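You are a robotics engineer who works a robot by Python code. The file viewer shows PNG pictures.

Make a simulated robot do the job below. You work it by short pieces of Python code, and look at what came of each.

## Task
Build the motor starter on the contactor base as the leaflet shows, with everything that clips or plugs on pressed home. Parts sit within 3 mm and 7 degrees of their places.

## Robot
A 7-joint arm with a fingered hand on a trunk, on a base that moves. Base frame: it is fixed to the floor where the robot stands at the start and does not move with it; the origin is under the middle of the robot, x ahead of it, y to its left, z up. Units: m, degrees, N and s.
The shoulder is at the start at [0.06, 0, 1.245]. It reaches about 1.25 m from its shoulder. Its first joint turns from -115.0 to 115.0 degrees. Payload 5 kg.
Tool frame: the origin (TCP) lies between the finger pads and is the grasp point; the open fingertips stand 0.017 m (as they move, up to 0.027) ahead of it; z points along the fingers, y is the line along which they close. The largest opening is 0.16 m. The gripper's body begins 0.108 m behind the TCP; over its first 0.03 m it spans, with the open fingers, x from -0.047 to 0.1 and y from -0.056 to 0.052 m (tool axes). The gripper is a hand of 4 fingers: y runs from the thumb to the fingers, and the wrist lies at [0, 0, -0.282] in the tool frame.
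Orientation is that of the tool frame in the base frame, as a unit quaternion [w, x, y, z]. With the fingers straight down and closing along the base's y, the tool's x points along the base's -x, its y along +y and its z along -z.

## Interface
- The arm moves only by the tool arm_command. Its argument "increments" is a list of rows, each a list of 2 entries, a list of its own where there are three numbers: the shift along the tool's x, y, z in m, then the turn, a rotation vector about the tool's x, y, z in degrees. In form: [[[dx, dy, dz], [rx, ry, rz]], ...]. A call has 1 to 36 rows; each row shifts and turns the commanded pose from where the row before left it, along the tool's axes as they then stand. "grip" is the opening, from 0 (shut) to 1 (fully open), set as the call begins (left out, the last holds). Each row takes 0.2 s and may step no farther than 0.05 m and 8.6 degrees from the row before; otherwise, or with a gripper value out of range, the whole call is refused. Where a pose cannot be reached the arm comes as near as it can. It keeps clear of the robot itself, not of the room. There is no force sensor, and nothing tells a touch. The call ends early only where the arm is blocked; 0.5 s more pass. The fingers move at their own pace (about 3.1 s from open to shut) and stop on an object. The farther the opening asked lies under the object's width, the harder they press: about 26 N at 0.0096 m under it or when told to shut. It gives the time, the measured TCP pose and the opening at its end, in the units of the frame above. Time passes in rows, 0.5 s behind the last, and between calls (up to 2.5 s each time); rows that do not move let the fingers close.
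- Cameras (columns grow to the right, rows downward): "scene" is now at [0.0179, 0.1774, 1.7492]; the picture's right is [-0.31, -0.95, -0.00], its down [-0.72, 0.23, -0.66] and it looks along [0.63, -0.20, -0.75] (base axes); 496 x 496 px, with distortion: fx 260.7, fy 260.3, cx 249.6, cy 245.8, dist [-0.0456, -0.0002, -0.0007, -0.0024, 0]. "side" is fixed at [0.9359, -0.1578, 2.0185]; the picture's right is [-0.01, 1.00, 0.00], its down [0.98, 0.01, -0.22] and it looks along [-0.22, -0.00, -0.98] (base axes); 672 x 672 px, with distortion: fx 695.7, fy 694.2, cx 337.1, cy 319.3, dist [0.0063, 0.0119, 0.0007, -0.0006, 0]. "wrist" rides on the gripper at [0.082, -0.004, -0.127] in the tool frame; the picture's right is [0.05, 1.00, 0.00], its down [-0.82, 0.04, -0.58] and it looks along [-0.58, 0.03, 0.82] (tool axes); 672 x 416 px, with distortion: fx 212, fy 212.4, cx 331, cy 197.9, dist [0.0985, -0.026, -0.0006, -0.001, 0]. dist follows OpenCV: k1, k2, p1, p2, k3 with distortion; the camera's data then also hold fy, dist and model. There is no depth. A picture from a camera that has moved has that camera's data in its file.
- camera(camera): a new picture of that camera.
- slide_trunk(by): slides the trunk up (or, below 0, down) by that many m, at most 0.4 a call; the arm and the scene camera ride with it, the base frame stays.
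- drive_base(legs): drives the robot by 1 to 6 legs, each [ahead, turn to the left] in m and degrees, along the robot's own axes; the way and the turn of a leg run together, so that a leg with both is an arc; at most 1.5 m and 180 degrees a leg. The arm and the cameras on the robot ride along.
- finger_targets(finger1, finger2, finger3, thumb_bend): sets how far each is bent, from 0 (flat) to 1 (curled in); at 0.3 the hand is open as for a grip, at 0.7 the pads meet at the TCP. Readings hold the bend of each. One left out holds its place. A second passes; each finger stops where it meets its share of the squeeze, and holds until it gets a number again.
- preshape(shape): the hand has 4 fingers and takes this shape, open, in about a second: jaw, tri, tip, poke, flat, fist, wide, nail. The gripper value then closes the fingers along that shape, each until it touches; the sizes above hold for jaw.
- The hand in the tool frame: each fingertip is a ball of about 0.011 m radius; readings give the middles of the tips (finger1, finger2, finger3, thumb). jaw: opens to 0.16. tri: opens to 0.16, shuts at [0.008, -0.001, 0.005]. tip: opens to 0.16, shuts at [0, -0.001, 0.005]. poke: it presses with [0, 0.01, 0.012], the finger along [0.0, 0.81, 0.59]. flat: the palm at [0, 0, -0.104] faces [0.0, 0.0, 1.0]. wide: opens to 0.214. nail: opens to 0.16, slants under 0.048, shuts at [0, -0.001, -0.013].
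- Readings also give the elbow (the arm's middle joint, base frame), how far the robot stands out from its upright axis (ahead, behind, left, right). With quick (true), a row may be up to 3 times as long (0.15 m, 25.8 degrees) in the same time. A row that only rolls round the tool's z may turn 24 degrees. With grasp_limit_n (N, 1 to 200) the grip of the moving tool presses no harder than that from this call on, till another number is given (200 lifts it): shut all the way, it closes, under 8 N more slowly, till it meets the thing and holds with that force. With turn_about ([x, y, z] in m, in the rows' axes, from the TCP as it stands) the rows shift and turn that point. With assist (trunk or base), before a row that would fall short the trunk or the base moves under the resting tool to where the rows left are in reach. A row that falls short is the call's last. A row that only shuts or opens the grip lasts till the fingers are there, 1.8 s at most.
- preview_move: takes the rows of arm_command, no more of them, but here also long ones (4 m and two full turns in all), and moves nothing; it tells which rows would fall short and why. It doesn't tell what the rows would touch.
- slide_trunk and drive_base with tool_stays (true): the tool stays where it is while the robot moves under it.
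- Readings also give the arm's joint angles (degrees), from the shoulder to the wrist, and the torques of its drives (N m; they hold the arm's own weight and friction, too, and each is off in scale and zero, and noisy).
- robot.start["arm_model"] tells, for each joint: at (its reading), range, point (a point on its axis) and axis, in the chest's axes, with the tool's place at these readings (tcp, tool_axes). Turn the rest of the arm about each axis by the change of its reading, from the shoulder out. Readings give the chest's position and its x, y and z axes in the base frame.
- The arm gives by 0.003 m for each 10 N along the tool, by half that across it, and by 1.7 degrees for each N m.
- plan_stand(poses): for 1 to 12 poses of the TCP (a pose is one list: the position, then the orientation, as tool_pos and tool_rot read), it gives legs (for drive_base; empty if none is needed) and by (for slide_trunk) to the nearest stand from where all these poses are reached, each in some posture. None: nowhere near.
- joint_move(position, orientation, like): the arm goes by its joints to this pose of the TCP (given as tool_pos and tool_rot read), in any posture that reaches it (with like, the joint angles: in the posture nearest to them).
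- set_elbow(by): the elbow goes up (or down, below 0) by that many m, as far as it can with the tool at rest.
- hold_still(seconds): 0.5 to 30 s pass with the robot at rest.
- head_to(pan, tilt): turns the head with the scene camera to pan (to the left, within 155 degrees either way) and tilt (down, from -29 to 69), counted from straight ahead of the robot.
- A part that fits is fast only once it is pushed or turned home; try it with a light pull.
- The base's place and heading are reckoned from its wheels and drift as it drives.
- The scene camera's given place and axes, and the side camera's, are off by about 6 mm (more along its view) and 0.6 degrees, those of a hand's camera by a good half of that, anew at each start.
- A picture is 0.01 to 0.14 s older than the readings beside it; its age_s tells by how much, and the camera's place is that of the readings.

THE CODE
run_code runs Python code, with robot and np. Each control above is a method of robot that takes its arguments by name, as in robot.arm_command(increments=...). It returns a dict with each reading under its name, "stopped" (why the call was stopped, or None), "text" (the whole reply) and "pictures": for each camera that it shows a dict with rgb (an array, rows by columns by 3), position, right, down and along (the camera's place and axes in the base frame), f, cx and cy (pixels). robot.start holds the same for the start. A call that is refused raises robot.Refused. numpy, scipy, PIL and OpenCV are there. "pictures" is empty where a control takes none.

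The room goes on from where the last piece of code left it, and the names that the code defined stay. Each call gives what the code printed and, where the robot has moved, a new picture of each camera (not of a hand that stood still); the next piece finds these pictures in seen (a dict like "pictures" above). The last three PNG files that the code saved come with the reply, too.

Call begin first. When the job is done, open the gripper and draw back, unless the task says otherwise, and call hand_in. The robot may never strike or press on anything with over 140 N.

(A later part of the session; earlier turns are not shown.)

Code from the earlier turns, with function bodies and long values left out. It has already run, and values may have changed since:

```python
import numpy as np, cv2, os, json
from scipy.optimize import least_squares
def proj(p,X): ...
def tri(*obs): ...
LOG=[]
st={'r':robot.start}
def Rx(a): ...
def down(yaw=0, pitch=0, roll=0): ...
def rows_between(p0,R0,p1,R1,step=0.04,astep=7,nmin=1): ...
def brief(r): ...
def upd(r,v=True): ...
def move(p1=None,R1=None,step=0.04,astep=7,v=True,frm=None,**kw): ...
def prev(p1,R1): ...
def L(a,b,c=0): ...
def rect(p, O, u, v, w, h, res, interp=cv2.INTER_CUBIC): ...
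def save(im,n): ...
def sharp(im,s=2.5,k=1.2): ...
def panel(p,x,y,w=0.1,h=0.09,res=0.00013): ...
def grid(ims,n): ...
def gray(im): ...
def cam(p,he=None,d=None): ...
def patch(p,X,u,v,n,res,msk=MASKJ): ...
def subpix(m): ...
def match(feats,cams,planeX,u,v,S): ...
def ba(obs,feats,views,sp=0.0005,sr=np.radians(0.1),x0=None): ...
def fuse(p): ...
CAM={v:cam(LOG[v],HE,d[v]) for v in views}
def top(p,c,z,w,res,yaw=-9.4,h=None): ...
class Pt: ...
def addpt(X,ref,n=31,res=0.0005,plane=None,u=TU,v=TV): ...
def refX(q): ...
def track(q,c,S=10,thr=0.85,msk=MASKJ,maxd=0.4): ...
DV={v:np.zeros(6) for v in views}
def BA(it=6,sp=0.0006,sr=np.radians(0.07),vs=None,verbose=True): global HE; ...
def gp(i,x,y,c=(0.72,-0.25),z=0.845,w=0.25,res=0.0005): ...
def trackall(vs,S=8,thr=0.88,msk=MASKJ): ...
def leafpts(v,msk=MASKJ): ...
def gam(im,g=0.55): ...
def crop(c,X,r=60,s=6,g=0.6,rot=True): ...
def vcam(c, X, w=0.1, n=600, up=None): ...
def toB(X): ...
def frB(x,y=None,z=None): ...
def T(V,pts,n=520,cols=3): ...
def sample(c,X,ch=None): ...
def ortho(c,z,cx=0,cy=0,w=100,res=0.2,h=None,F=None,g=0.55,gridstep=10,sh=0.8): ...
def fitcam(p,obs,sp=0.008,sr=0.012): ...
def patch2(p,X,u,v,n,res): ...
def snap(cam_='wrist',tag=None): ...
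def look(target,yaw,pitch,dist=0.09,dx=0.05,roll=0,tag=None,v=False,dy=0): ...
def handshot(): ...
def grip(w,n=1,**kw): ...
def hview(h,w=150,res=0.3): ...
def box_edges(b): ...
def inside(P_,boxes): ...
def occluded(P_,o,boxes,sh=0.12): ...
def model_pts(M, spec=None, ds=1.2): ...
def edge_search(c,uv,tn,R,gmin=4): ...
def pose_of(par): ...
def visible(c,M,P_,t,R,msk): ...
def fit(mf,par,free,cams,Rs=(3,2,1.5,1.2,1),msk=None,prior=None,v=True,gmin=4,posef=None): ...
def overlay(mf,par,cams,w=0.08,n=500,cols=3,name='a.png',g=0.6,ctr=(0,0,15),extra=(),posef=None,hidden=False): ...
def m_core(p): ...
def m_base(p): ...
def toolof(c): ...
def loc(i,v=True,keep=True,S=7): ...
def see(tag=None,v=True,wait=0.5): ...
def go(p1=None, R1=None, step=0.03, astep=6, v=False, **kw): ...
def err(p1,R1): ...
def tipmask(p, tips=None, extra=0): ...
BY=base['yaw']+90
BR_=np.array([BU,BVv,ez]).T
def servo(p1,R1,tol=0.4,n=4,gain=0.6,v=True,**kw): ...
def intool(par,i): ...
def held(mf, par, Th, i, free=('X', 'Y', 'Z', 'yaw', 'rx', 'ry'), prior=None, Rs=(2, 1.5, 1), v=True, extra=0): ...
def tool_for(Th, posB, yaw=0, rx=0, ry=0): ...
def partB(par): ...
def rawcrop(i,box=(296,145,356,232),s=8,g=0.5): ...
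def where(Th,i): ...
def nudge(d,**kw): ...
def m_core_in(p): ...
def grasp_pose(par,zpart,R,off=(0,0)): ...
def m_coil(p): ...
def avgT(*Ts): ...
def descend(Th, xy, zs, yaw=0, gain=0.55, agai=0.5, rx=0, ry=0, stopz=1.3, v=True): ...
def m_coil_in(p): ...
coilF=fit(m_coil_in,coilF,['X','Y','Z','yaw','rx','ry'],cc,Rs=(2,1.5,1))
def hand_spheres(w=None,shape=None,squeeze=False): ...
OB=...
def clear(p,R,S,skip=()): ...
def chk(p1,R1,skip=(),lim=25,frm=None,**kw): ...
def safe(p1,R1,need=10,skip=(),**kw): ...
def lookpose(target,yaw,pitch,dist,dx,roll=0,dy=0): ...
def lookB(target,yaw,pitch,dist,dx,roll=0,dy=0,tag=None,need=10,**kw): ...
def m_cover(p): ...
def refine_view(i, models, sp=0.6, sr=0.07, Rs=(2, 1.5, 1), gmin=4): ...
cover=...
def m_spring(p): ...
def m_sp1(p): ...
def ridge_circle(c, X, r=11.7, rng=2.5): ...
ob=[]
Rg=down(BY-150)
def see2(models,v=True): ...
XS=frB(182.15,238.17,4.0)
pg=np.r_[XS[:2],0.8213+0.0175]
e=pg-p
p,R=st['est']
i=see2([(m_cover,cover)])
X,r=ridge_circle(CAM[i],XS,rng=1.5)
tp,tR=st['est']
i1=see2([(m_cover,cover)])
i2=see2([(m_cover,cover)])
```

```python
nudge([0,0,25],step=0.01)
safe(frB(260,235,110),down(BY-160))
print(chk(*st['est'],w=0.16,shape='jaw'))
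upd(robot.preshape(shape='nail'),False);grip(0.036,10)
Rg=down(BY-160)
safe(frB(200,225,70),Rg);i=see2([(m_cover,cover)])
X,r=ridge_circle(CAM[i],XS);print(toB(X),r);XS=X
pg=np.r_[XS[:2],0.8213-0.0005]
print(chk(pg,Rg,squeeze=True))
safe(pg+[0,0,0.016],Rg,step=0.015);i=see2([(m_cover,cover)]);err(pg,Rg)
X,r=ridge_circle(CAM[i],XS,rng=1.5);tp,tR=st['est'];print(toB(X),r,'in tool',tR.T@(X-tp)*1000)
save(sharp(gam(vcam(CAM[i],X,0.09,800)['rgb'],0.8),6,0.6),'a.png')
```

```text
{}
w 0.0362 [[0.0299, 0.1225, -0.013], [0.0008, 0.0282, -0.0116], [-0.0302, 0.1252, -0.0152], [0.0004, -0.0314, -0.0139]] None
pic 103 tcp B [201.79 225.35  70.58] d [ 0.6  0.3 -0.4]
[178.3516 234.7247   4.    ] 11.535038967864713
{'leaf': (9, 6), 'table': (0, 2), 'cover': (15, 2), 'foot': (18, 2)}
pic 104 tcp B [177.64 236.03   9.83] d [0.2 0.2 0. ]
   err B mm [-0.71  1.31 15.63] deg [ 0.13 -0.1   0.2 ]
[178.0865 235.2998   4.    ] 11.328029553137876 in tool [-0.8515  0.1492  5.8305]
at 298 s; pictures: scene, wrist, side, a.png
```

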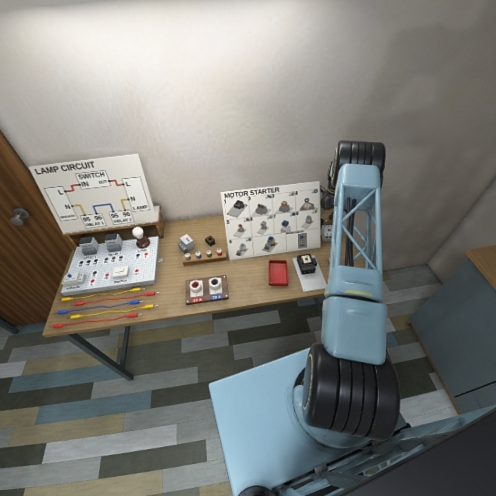

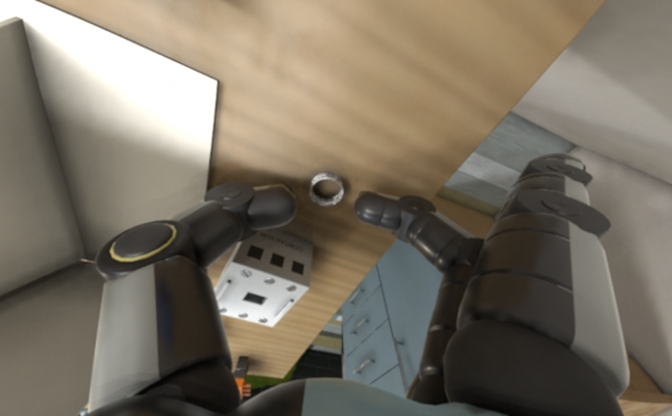

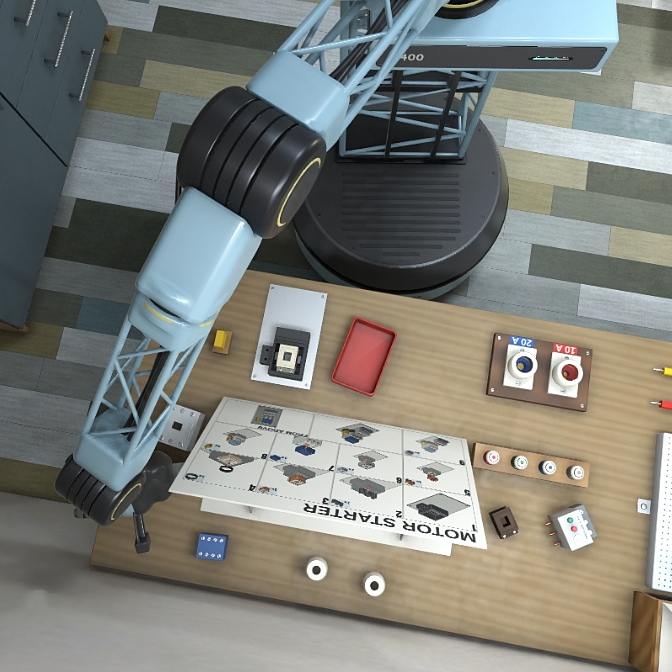

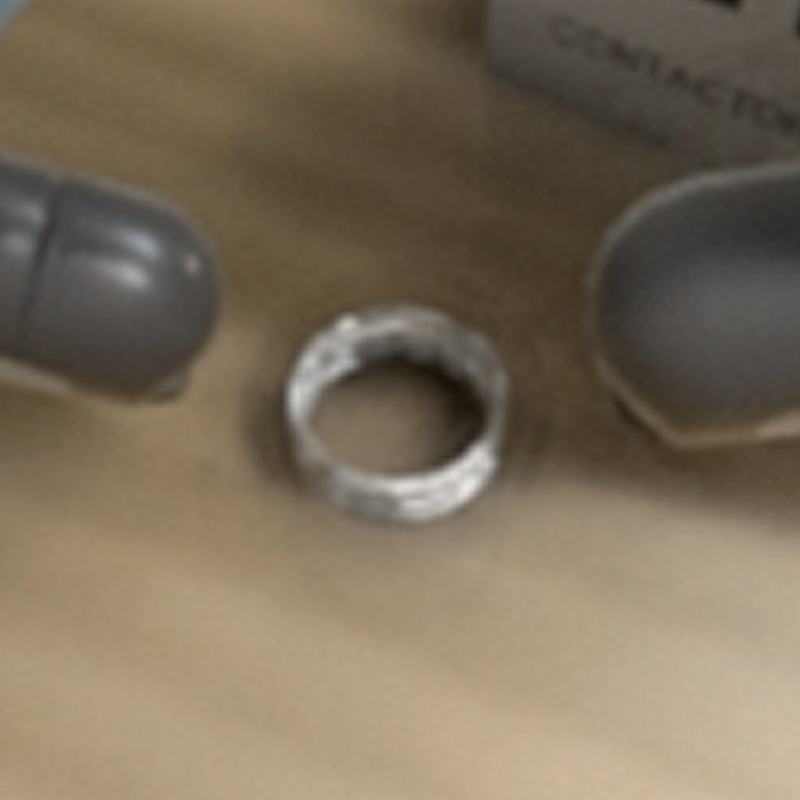

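```python
XS=frB(178.2,235.0,4);pg=np.r_[XS[:2],0.8213]+Rg[:,1]*0.0005
for dz in (5,1,-1.5,-3.5):
    p,R=st['est'];e=pg+[0,0,dz/1000]-p
    if dz<1: e[2]=-0.002
    go(p+e*[0.5,0.5,1],R,step=0.004);i=see2([(m_cover,cover)],False);err(pg,Rg);print(st['r']['fingertips'],st['r']['joint torques'])
X,r=ridge_circle(CAM[i],XS,rng=1.5);tp,tR=st['est'];print(toB(X),r,'in tool',tR.T@(X-tp)*1000)
save(sharp(gam(vcam(CAM[i],X,0.09,800)['rgb'],0.8),6,0.6),'a.png')
```

```text
err B mm [-1.1  -0.98  5.15] deg [ 0.13 -0.07  0.21]
[[0.0309, 0.122, -0.0122], [0.0008, 0.0282, -0.0116], [-0.0302, 0.1252, -0.0152], [0.0004, -0.0314, -0.0139]] [-1.09, -55.44, -3.09, -13.01, 0.11, -0.12, -0.45]
   err B mm [-0.76 -0.24  0.91] deg [ 0.19 -0.14  0.25]
[[0.0309, 0.122, -0.0122], [0.0008, 0.0282, -0.0116], [-0.0302, 0.1252, -0.0152], [0.0004, -0.0314, -0.0139]] [-0.43, -55.44, -3.75, -13.21, 0.2, -0.2, -0.51]
   err B mm [-0.38 -0.12 -1.18] deg [ 0.15 -0.06  0.18]
[[0.0309, 0.122, -0.0122], [0.0008, 0.0282, -0.0116], [-0.0302, 0.1252, -0.0152], [0.0004, -0.0314, -0.0139]] [-1.63, -55.8, -2.88, -12.12, 0.24, -0.3, -0.45]
   err B mm [-0.46  0.21 -2.23] deg [0.15 0.   0.23]
[[0.0309, 0.122, -0.0122], [0.0008, 0.0282, -0.0116], [-0.0302, 0.1252, -0.0152], [0.0004, -0.0314, -0.0139]] [-0.85, -54.68, -2.79, -11.76, -0.1, -0.42, -0.55]
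[177.9469 235.1002   4.    ] 11.4525932241712 in tool [ -0.1419  -0.3333 -11.5278]
at 302 s; pictures: scene, wrist, side, a.png
```

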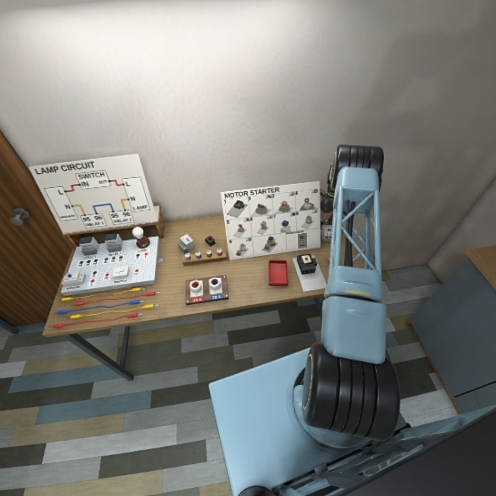

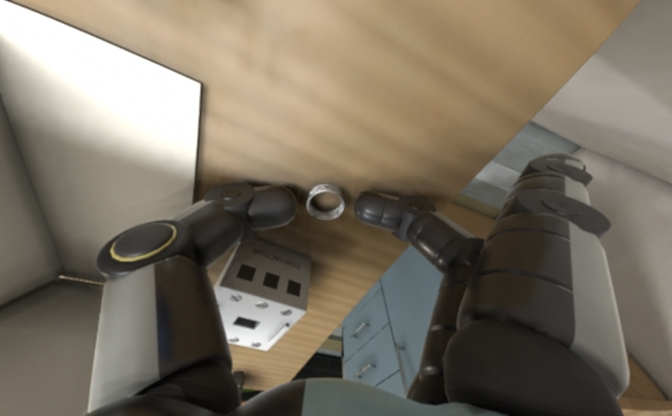

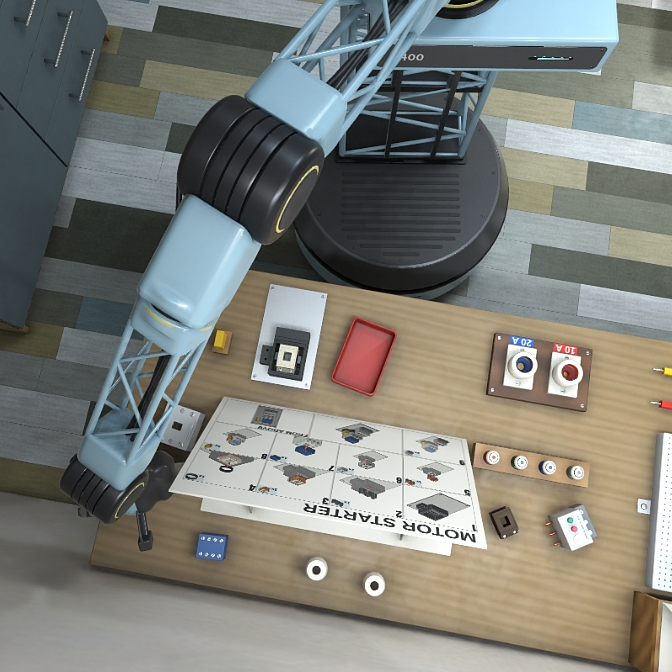

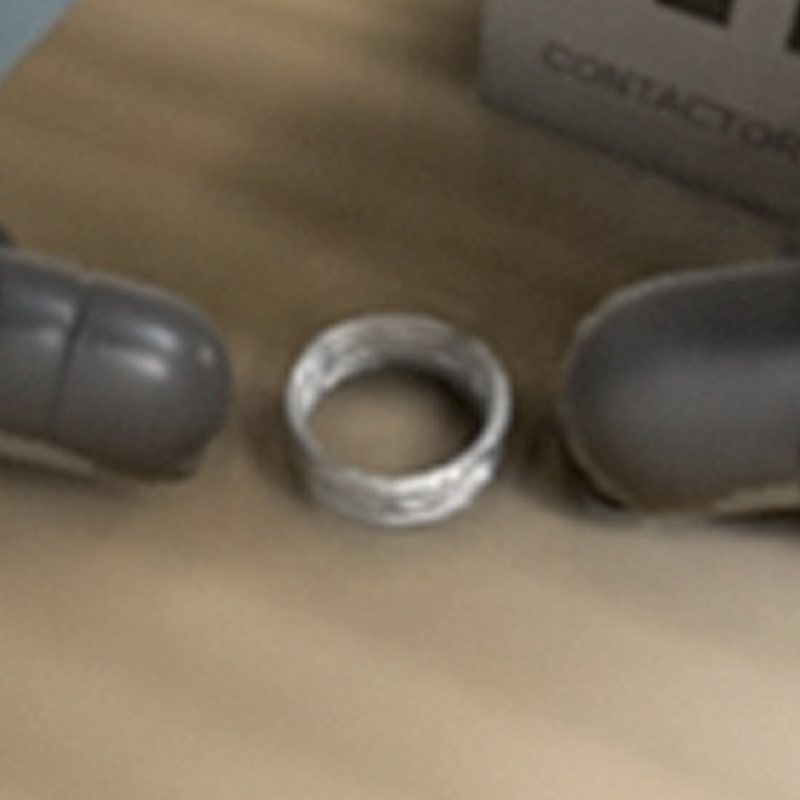

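```python
grip(0.0,8,grasp_limit_n=5);i1=see2([(m_cover,cover)])
nudge([0,0,10],step=0.008);i2=see2([(m_cover,cover)]);print(st['r']['gripper_width'],st['r']['fingertips'])
upd(robot.hold_still(seconds=3),False);i3=see2([(m_cover,cover)]);print(st['r']['gripper_width'])
save(grid([rawcrop(k,(285,165,365,235),8,0.8) for k in (i,i1,i2,i3)],2),'a.png')
```

```text
w 0.0199 [[0.0301, 0.1086, -0.0022], [0.0001, 0.0193, -0.012], [-0.03, 0.1039, -0.0001], [-0.0002, -0.0253, -0.0143]] None
pic 109 tcp B [178.71 235.5   -7.83] d [ 0.6  0.3 -0.7]
pic 110 tcp B [178.71 235.37   1.12] d [ 0.2 -0.2  0.2]
0.0197 [[0.0305, 0.1067, -0.0008], [0.0003, 0.0174, -0.0127], [-0.0301, 0.1007, 0.0021], [-0.0002, -0.0253, -0.0143]]
pic 111 tcp B [178.89 235.38   1.11] d [ 0.2 -0.3  0.1]
0.0197
at 310 s; pictures: scene, wrist, side, a.png
```

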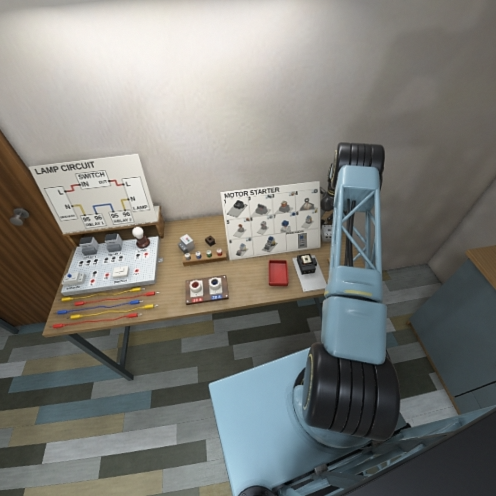

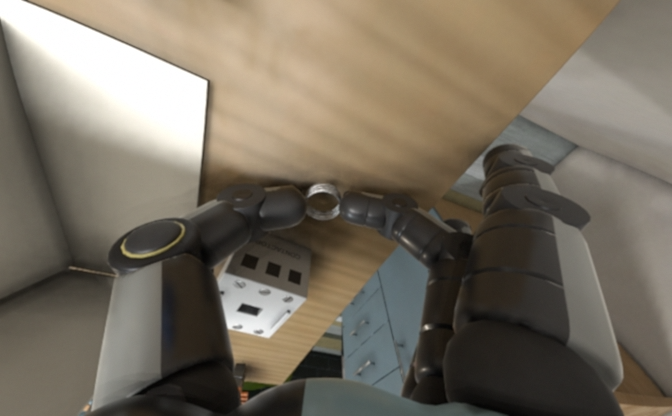

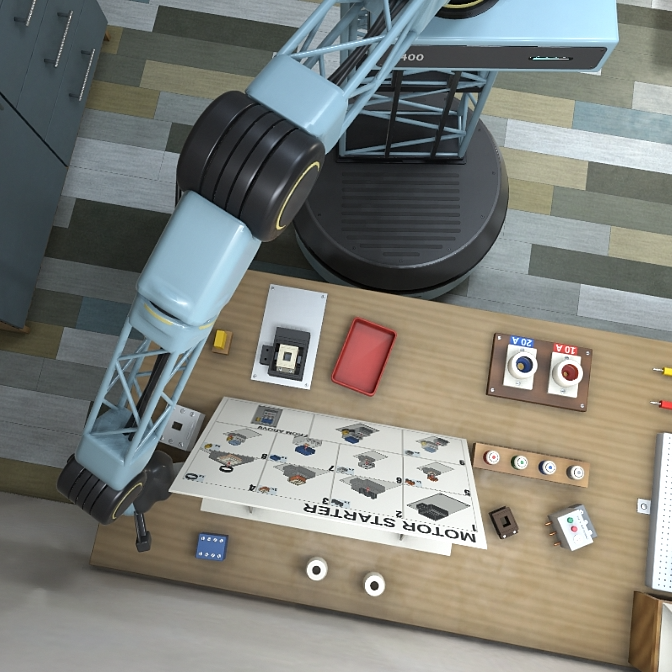

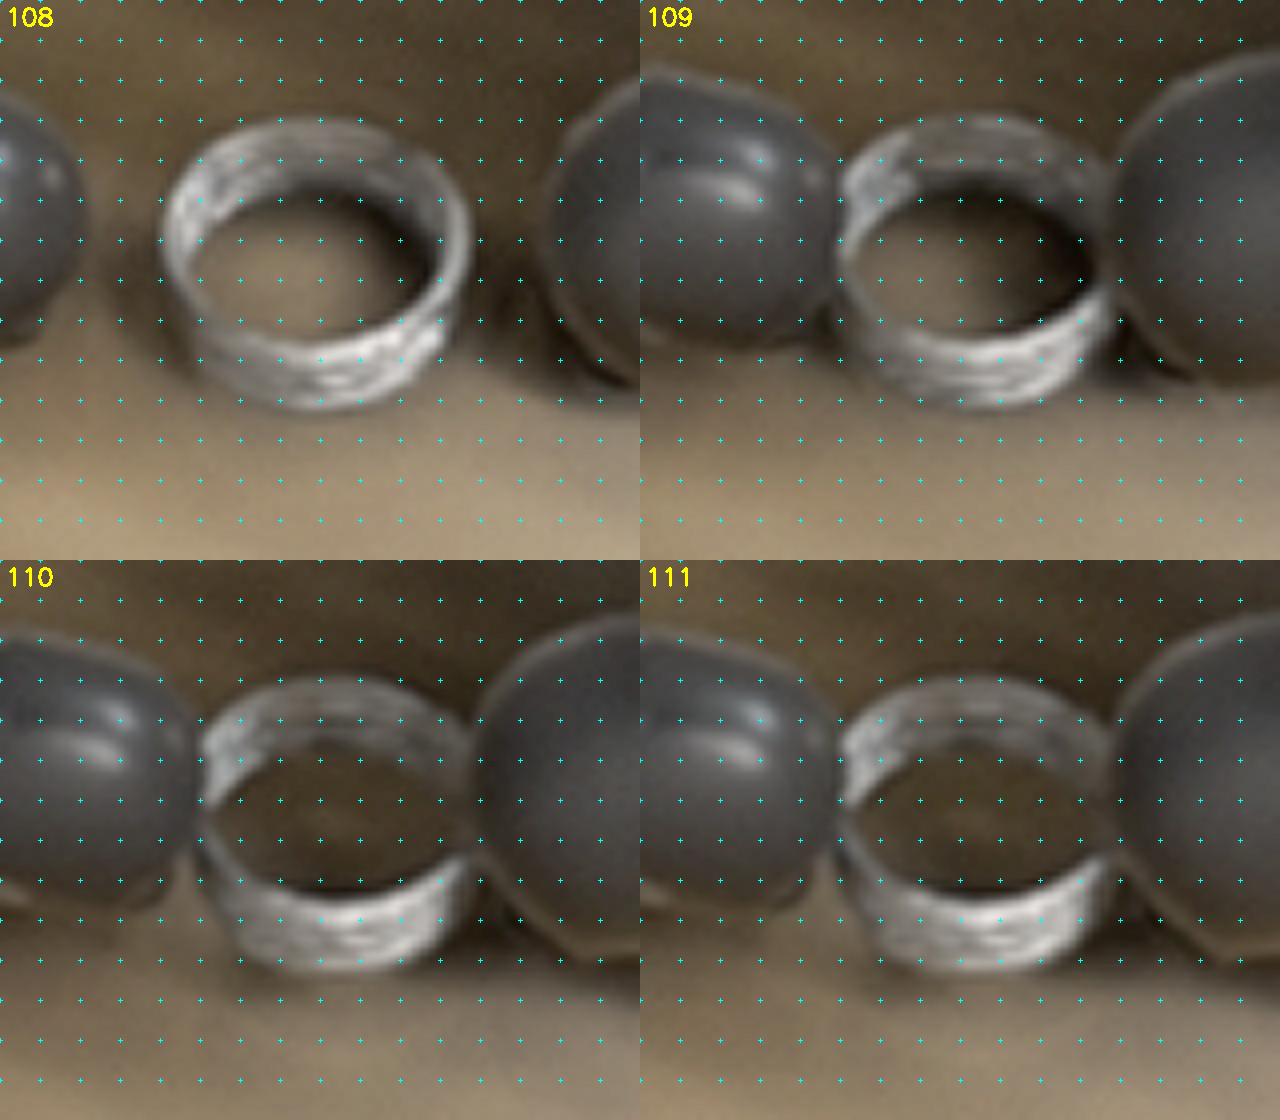

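```python
def ring_in_tool(i,Tr):
    tp,tR=toolof(CAM[i]);c=tipmask(i,extra=-0.002);X=tp+tR@Tr
    # silhouette: outer edge of the far top arc and of the near bottom arc, plus the inner edges
    M=lambda p:dict(boxes=[],segs=[s for a0,z,r in ((1,p['h']-0.8,12.7),(-1,0.8,12.7),(1,0.8,10.8),(-1,p['h']-0.8,10.8)) for s in [((a0*r*np.cos(a),r*np.sin(a),z),(a0*r*np.cos(a+0.1),r*np.sin(a+0.1),z)) for a in np.arange(-1.1,1.05,0.1)]])
    yaw=np.degrees(np.arctan2(-tR[1,0],-tR[0,0]))
    q=fit(M,dict(X=X[0]*1000,Y=X[1]*1000,Z=X[2]*1000,yaw=yaw,h=10,rx=0,ry=0),['X','Y','ry'],[c],Rs=(2,1.5,1),prior=dict(ry=10))
    t,R=pose_of(q);T_=tR.T@(t-tp);print('ring foot in tool',(T_*1000).round(2),'in B',toB(t).round(2));return T_,M,q
Tr,Mr,q=ring_in_tool(108,np.array([-0.0002,-0.0003,-0.0022]));print(toB(XS))
Tr,Mr,q=ring_in_tool(111,np.array([-0.0002,-0.002,-0.0025]))
for p_,R_ in [(frB(185,232,60),down(BY-160)),(frB(205,200,85),down(BY-160)),(frB(205,20,85),down(BY-160)),(frB(150,-30,85),down(BY-80)),(frB(100,-20,85),down(BY)),(frB(0,0,75),down(BY))]:
    print(chk(p_,R_,squeeze=True));safe(p_,R_,need=8,step=0.02,astep=5)
i=see();Tr,Mr,q=ring_in_tool(i,Tr);print(st['r']['gripper_width'])
_=overlay(Mr,q,[CAM[i]],w=0.1,n=800,g=0.8,ctr=(0,0,-10))
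```

```text
X=964.06(0.13) Y=-455.70(0.12) ry=-1.70(0.55)
  res [(78, 0.55)]
ring foot in tool [-0.97  0.1  -2.2 ] in B [178.64 234.5   -5.33]
[178.2 235.    4. ]
X=963.48(0.18) Y=-454.29(0.15) ry=-1.63(0.78)
  res [(77, 0.45)]
ring foot in tool [-1.04 -2.03 -2.5 ] in B [177.35 233.7    3.6 ]
{'leaf': (11, 6), 'table': (7, 2), 'cover': (19, 2)}
Traceback (most recent call last):
  File "code64", line 12, in <module>
    print(chk(p_,R_,squeeze=True));safe(p_,R_,need=8,step=0.02,astep=5)
                                   ~~~~^^^^^^^^^^^^^^^^^^^^^^^^^^^^^^^^
  File "code54", line 46, in safe
    if c: raise RuntimeError('too close %s'%c)
          ^^^^^^^^^^^^^^^^^^^^^^^^^^^^^^^^^^^^
RuntimeError: too close {'table': (7, 2)}
at 310 s; pictures: none, as the robot has not moved
```

```python
nudge([2,0,16],step=0.008)
for p_,R_ in [(frB(187,232,60),down(BY-160)),(frB(205,200,85),down(BY-160)),(frB(205,20,85),down(BY-160)),(frB(150,-30,85),down(BY-80)),(frB(100,-20,85),down(BY)),(frB(0,0,75),down(BY))]:
    print(chk(p_,R_,squeeze=True));safe(p_,R_,need=8,step=0.02,astep=5)
i=see();Tr,Mr,q=ring_in_tool(i,Tr);print(st['r']['gripper_width'])
_=overlay(Mr,q,[CAM[i]],w=0.1,n=800,g=0.8,ctr=(0,0,-10))
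save(grid([rawcrop(k,(285,165,365,235),8,0.8) for k in (111,i)],2),'b.png')
```

```text
{'leaf': (20, 6), 'table': (23, 2), 'cover': (20, 2)}
{}
{}
{}
{}
{}
pic 112 n 46 / 46 med 0.06 d [0.1 0.3 0.3] sd [0.07 0.06 0.15] tcp B [-2.05  0.47 75.48]
X=762.34(0.13) Y=-242.04(0.15) ry=-2.14(0.69)
  res [(72, 0.29)]
ring foot in tool [-1.05 -1.65 -2.5 ] in B [-0.4   1.51 77.99]
0.0194
at 324 s; pictures: scene, wrist, side, a.png, b.png
```

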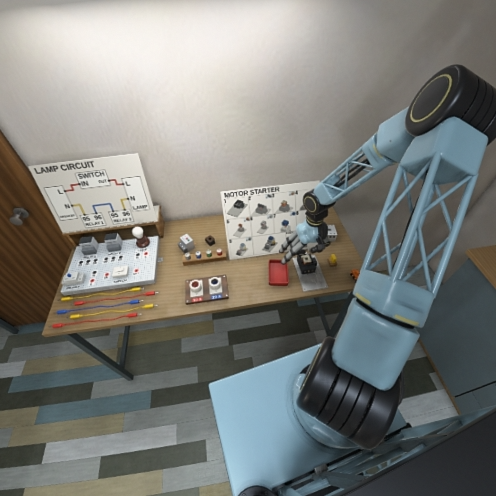

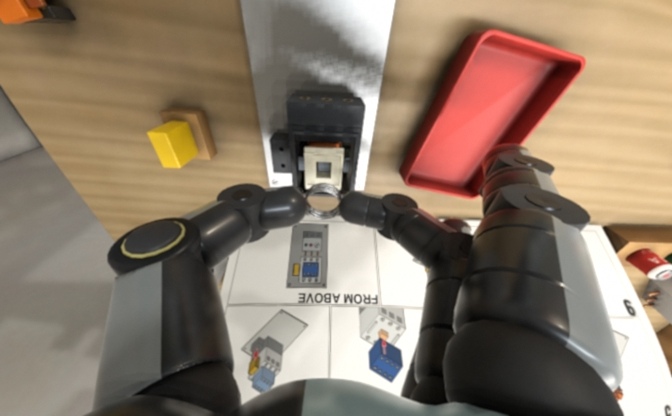

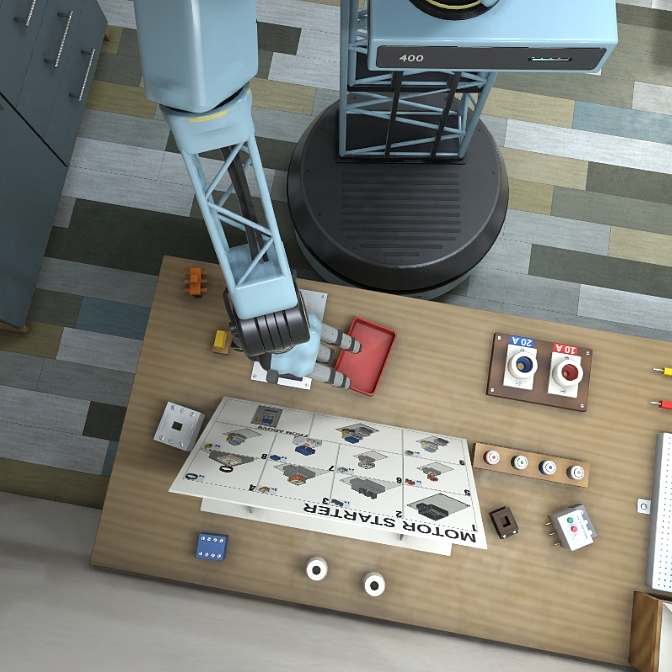

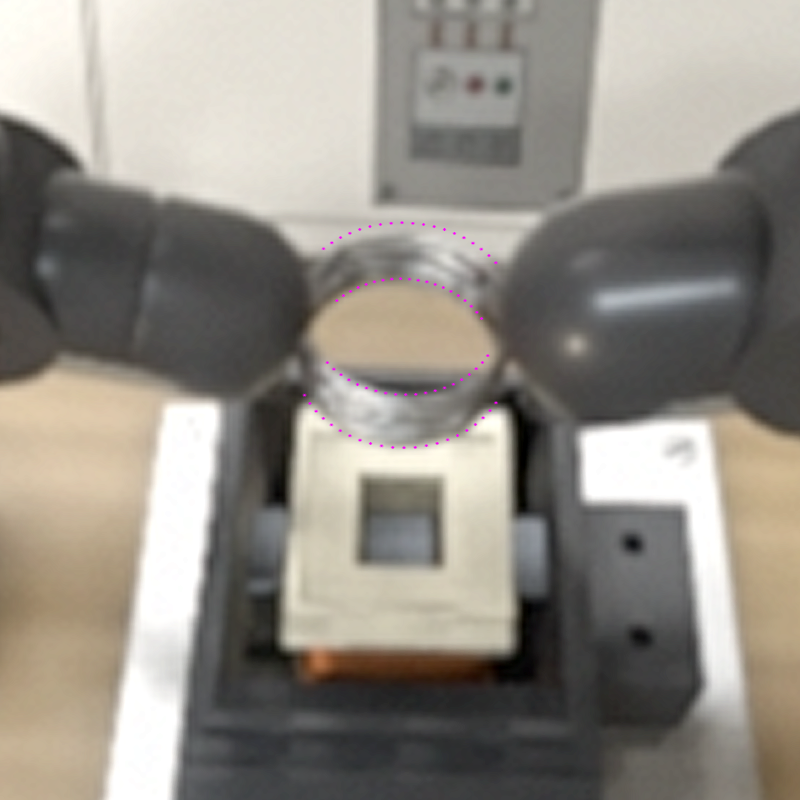

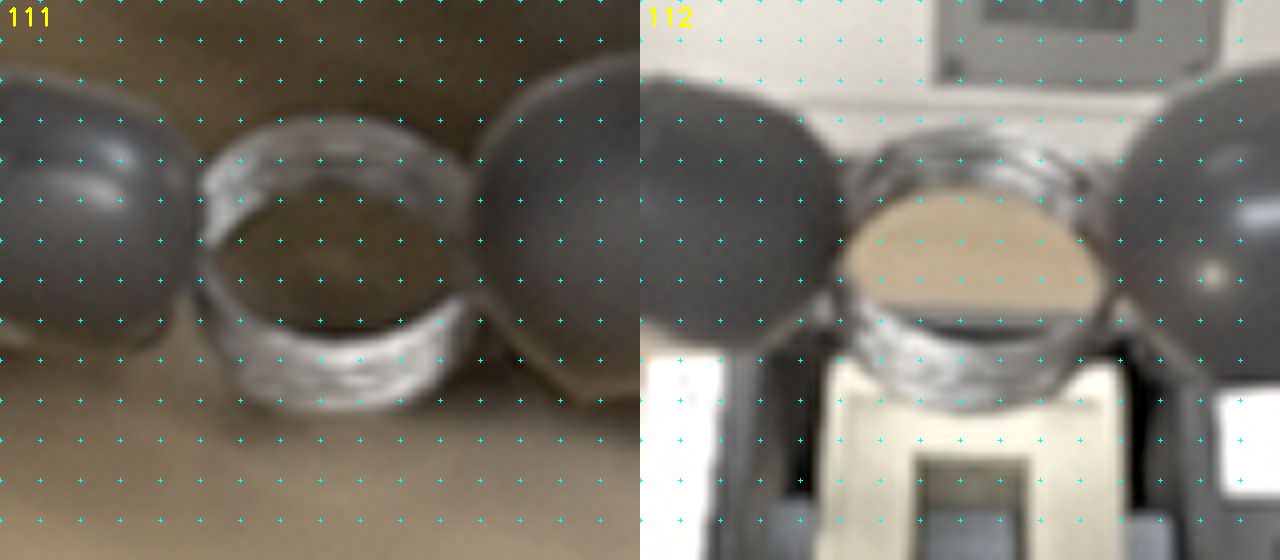

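```python
Th=(np.array([-0.0008,-0.0018,-0.0024]),down(BY).T@BR_)
i,b=descend(Th,(0.7,-0.2),[55,48,45,43.5],agai=0)
Tr,Mr,q=ring_in_tool(i,Th[0])
_=overlay(Mr,q,[CAM[i]],w=0.07,n=800,g=1.0,ctr=(0,0,0),extra=[(m_coil,coilF,(0,255,0))])
```

```text
pic 113 aim z 55  held part in B [ 2.25  0.16 54.69] yaw,rx,ry [-0.54 -0.11 -0.06]
pic 114 aim z 48  held part in B [ 1.1  -0.26 47.64] yaw,rx,ry [-0.51 -0.04 -0.03]
pic 115 aim z 45  held part in B [ 1.18 -0.13 44.59] yaw,rx,ry [-0.54 -0.06 -0.07]
pic 116 aim z 43.5  held part in B [ 0.65 -0.08 43.95] yaw,rx,ry [-0.55 -0.08 -0.07]
X=761.34(0.10) Y=-243.43(0.14) ry=-4.32(0.51)
  res [(76, 0.24)]
ring foot in tool [-1.62 -2.27 -2.4 ] in B [ 1.13  0.73 43.95]
at 330 s; pictures: scene, wrist, side, a.png
```

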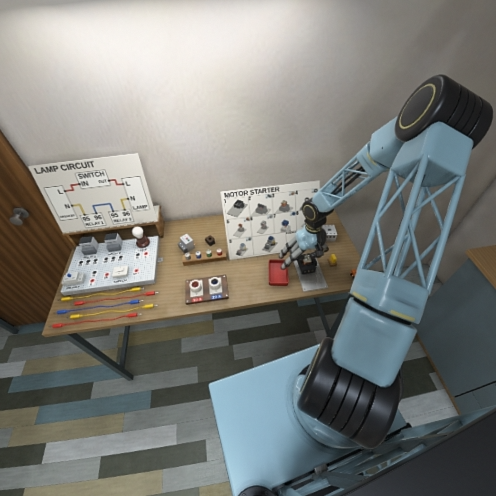

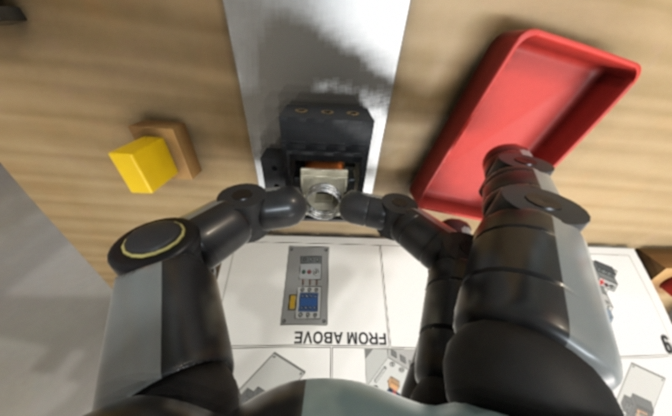

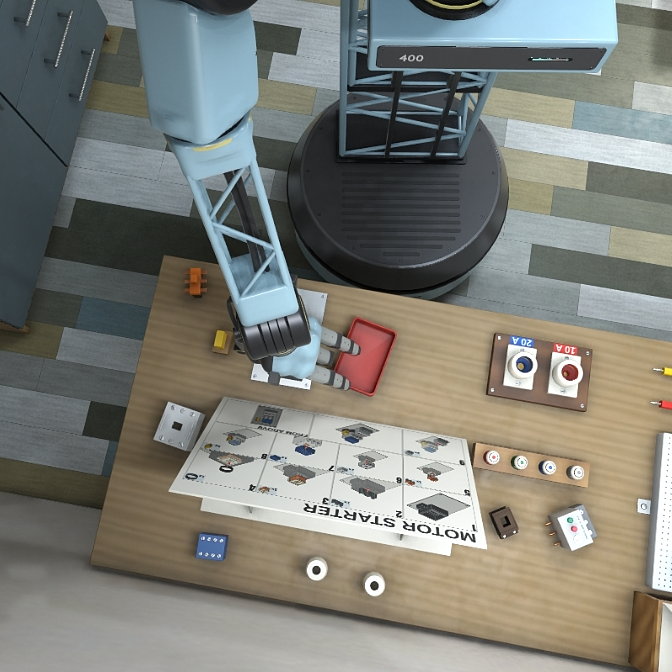

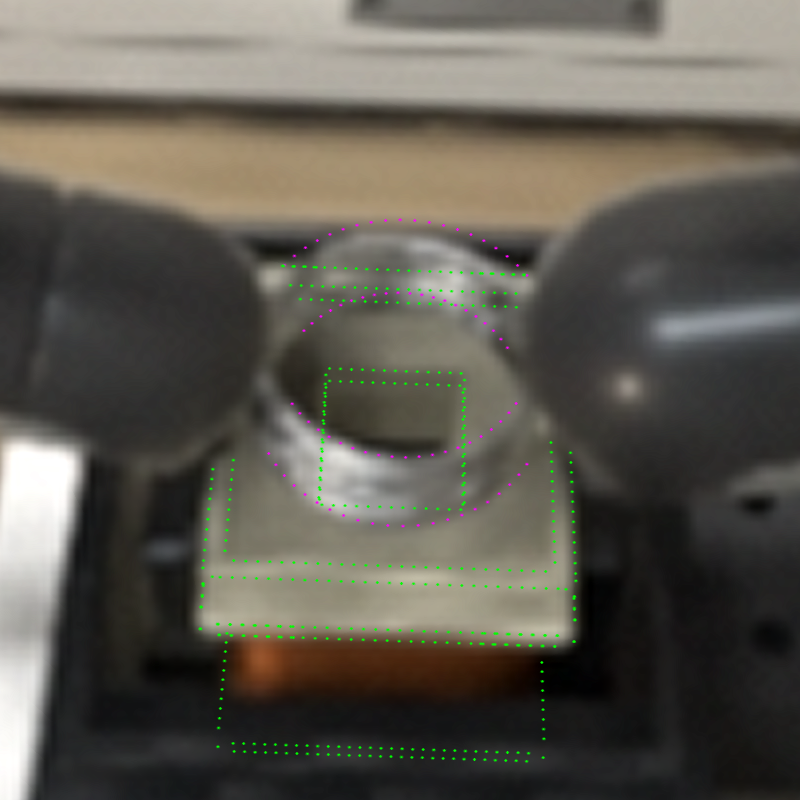

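```python
i,b=descend(Th,(0.7,-0.2),[42,41,40.2],agai=0,gain=0.3,stopz=0.7)
save(grid([rawcrop(k,(285,165,365,235),8,0.8) for k in (116,i)],2),'b.png')
```

```text
pic 117 aim z 42  held part in B [ 0.78  0.   42.15] yaw,rx,ry [-0.55 -0.12 -0.07]
pic 118 aim z 41  held part in B [ 0.86  0.04 41.23] yaw,rx,ry [-0.57 -0.1  -0.09]
pic 119 aim z 40.2  held part in B [ 0.09  0.32 40.7 ] yaw,rx,ry [-0.55 -0.12 -0.1 ]
at 333 s; pictures: scene, wrist, side, b.png
```

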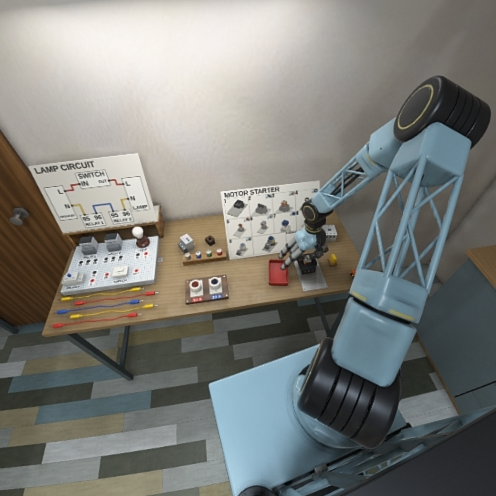

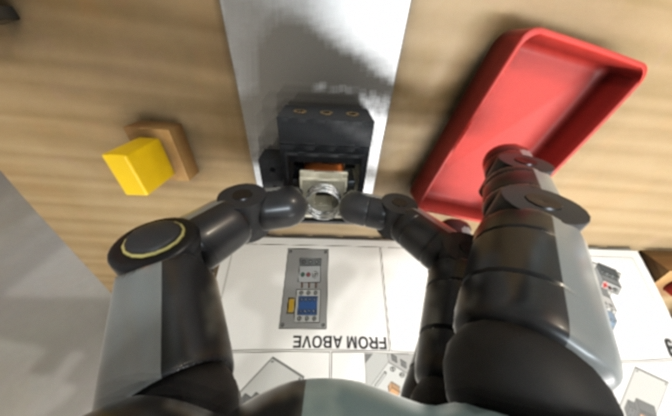

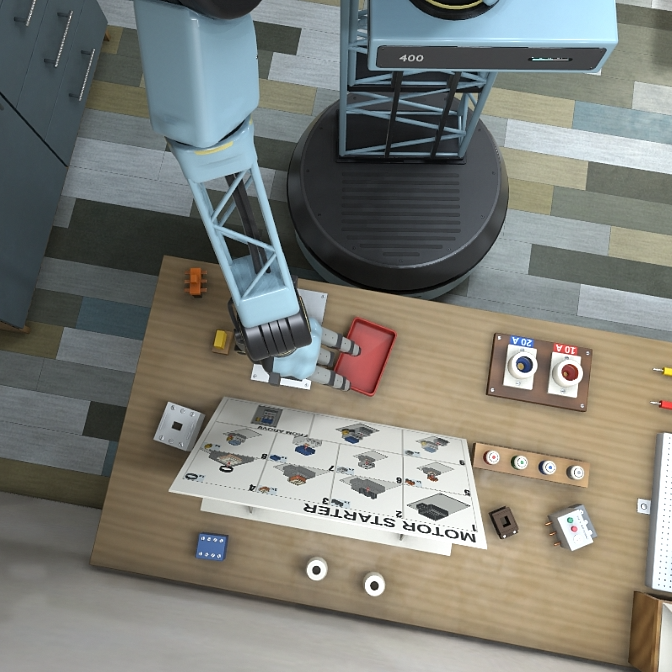

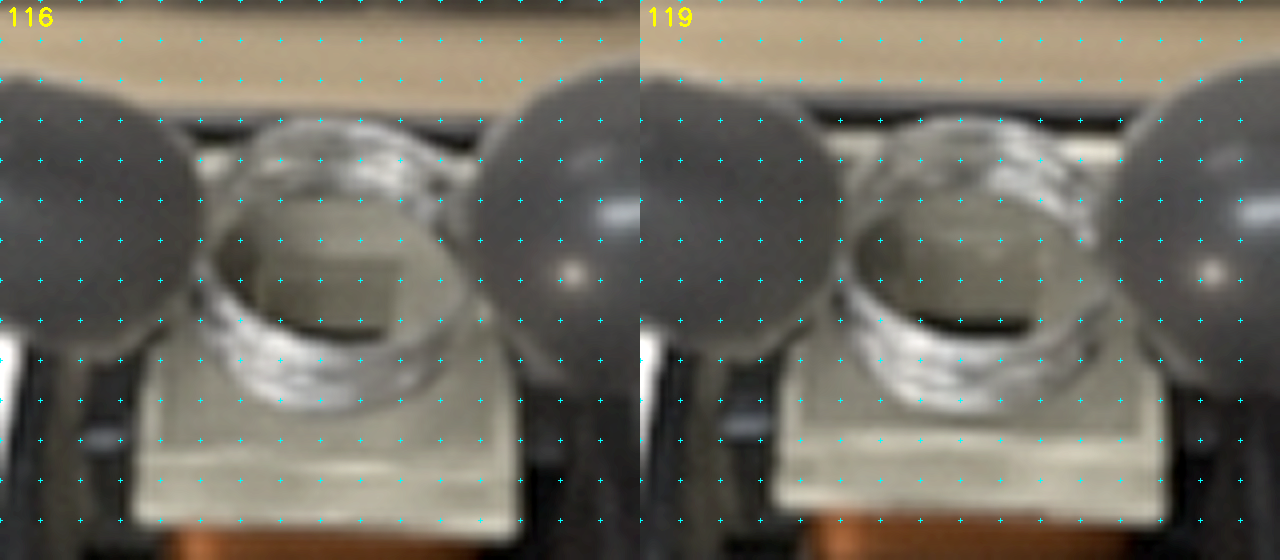

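```python
nudge([0.3,-0.6,0]);i=see(v=False);where(Th,i)
grip(0.034,6);i1=see()
nudge([0,0,30],step=0.008)
V=[lookB((0,0,42),0,0,50,75),lookB((0,0,42),45,10,60,10),lookB((0,0,42),90,15,60,10)]
X,r=ridge_circle(CAM[V[0]],frB(0.7,-0.2,48.8));print(toB(X),r)
save(grid([sharp(gam(vcam(CAM[k],frB(0,0,42),0.06,600)['rgb'],1.2),6,0.6) for k in [i1]+V],2),'a.png')
```

```text
held part in B [ 0.87  0.24 40.07] yaw,rx,ry [-0.53 -0.05 -0.07]
w 0.0352 [[0.0303, 0.1235, -0.0128], [-0.0001, 0.0284, -0.0116], [-0.03, 0.1231, -0.0148], [-0.0002, -0.0294, -0.014]] None
pic 121 n 27 / 27 med 0.07 d [ 0.7 -0.4 -0.5] sd [0.12 0.08 0.15] tcp B [-0.78 -1.41 36.74]
pic 122 n 60 / 63 med 0.11 d [ 0.6  0.4 -0.4] sd [0.04 0.03 0.04] tcp B [-0.31 75.2  93.1 ]
pic 123 n 75 / 76 med 0.08 d [ 0.2  0.2 -0.4] sd [0.06 0.06 0.1 ] tcp B [ -0.36  -0.77 103.21]
pic 124 n 37 / 38 med 0.05 d [ 0.5  0.6 -0.3] sd [0.05 0.04 0.05] tcp B [  6.35   0.86 102.36]
[ 0.8118 -0.1008 48.8   ] 11.650547261811575
at 344 s; pictures: scene, wrist, side, a.png
```

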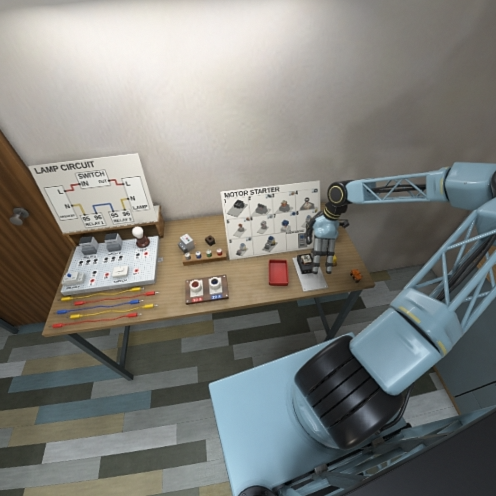

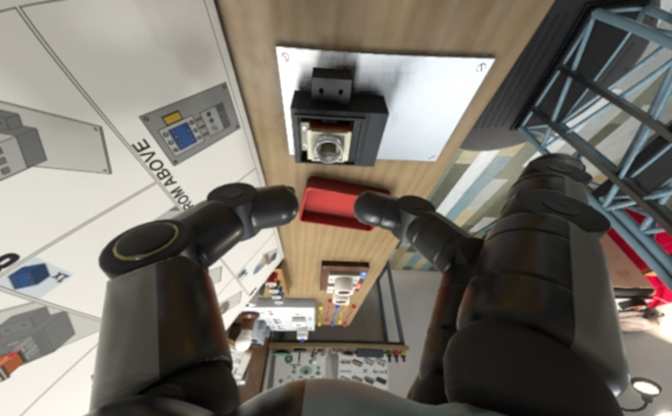

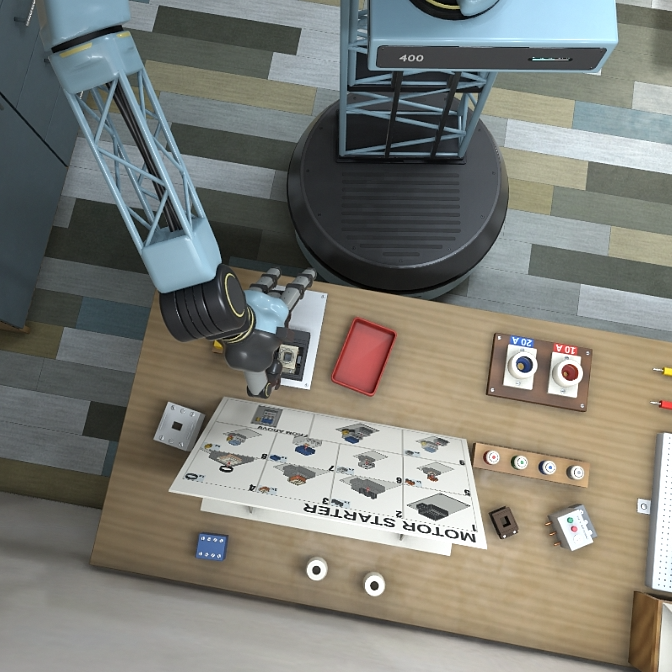

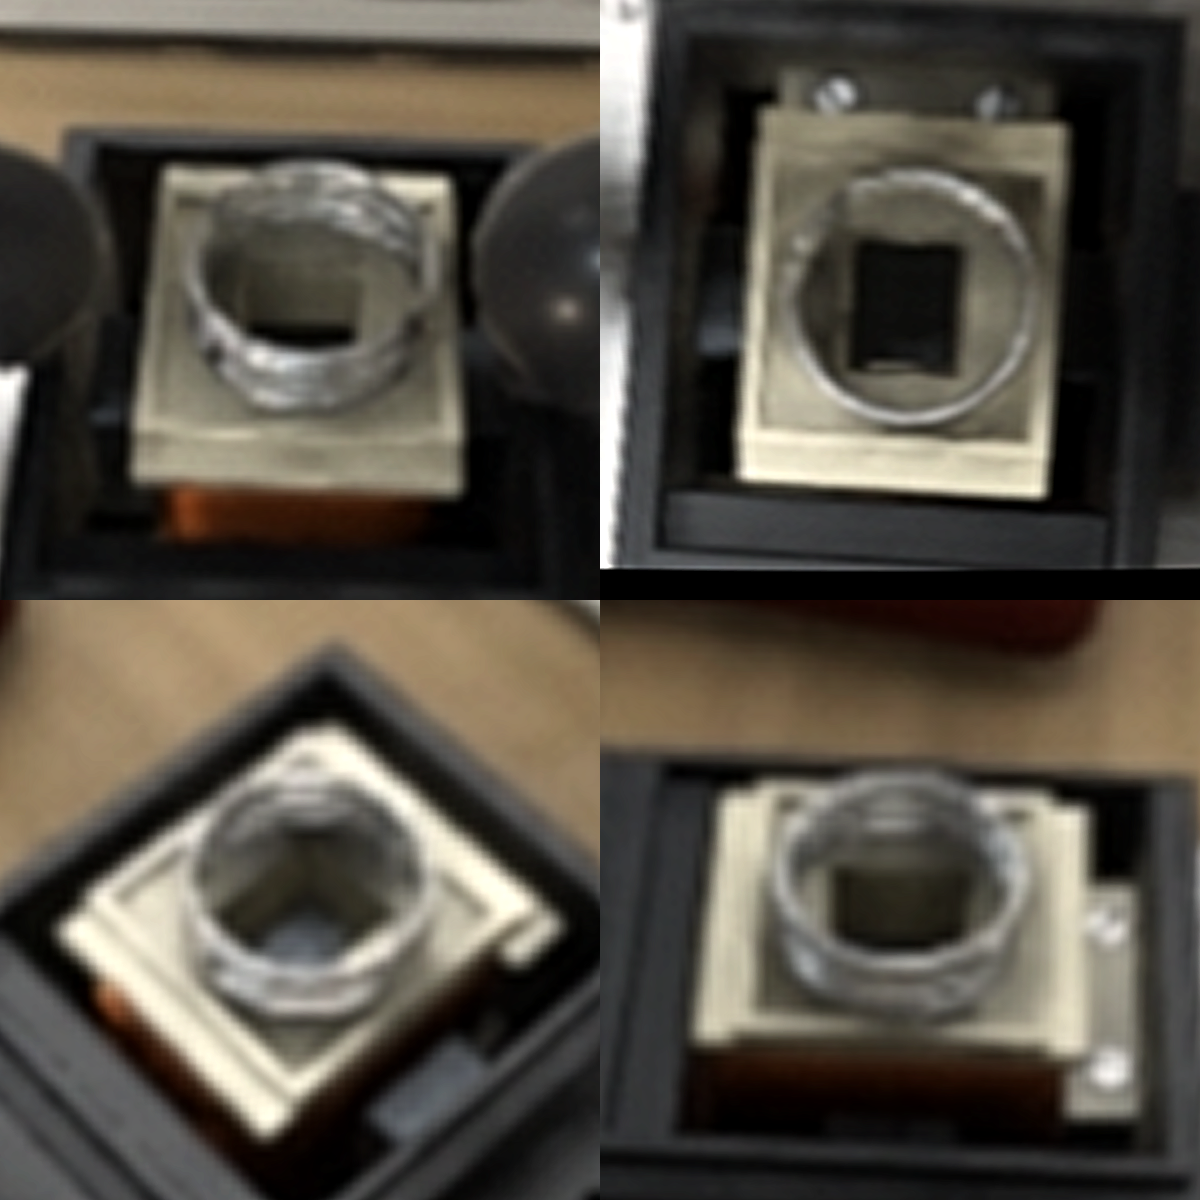

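```python
ob=[]
for k in V+[i1]:
    X,r=ridge_circle(CAM[k],frB(0.8,-0.1,48.8),rng=1.2);print(toB(X).round(2),round(r,2));ob.append((CAM[k],proj(CAM[k],X)))
print(toB(tri(*ob)[0]))
OB['base']=((10,-8,22),(39,41,28),0)
safe(frB(120,-60,130),down(BY+45))
CR=(184,-106,15)
V=[lookB(CR,70,25,90,10),lookB(CR,30,25,90,10),lookB(CR,0,0,70,65),lookB(CR,-10,30,90,10),lookB(CR,-50,25,90,10),lookB(CR,-90,30,90,10)]
V_car=V;print(st['r']['joint angles'])
save(grid([LOG[i]['rgb'][::-1,::-1] for i in V],2),'a.png')
save(grid([sharp(gam(vcam(CAM[i],frB(184,-106,12),0.08,520)['rgb'],0.7),5,0.8) for i in V],3),'b.png')
```

```text
[ 0.83 -0.09 48.8 ] 11.64
[ 0.67 -0.65 48.8 ] 11.42
[ 1.37 -0.01 48.8 ] 11.5
[ 0.83 -0.3  48.8 ] 11.54
[ 0.7502 -0.1264 48.2865]
pic 125 n 0 / 0 med 0.00 d [0. 0. 0.] sd [0.6 0.6 0.6] tcp B [ 212.26 -117.97   98.85]
pic 126 n 0 / 0 med 0.00 d [0. 0. 0.] sd [0.6 0.6 0.6] tcp B [ 197.7  -129.33  102.11]
pic 127 n 5 / 5 med 0.10 d [ 0.7  0.3 -0.7] sd [0.16 0.12 0.2 ] tcp B [182.52 -40.09  84.72]
pic 128 n 0 / 0 med 0.00 d [ 1.3  0.4 -0.1] sd [0.6 0.6 0.6] tcp B [ 178.78 -142.54   98.09]
pic 129 n 16 / 17 med 0.07 d [ 0.4 -0.7  0.3] sd [0.19 0.15 0.29] tcp B [ 161.78 -124.75  101.51]
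pic 130 n 0 / 0 med 0.00 d [0. 0. 0.] sd [0.6 0.6 0.6] tcp B [ 146.46 -106.6    97.62]
[-10.9, 51.1, -46.7, 129.6, 58.3, 6.0, -69.3]
at 360 s; pictures: scene, wrist, side, a.png, b.png
```

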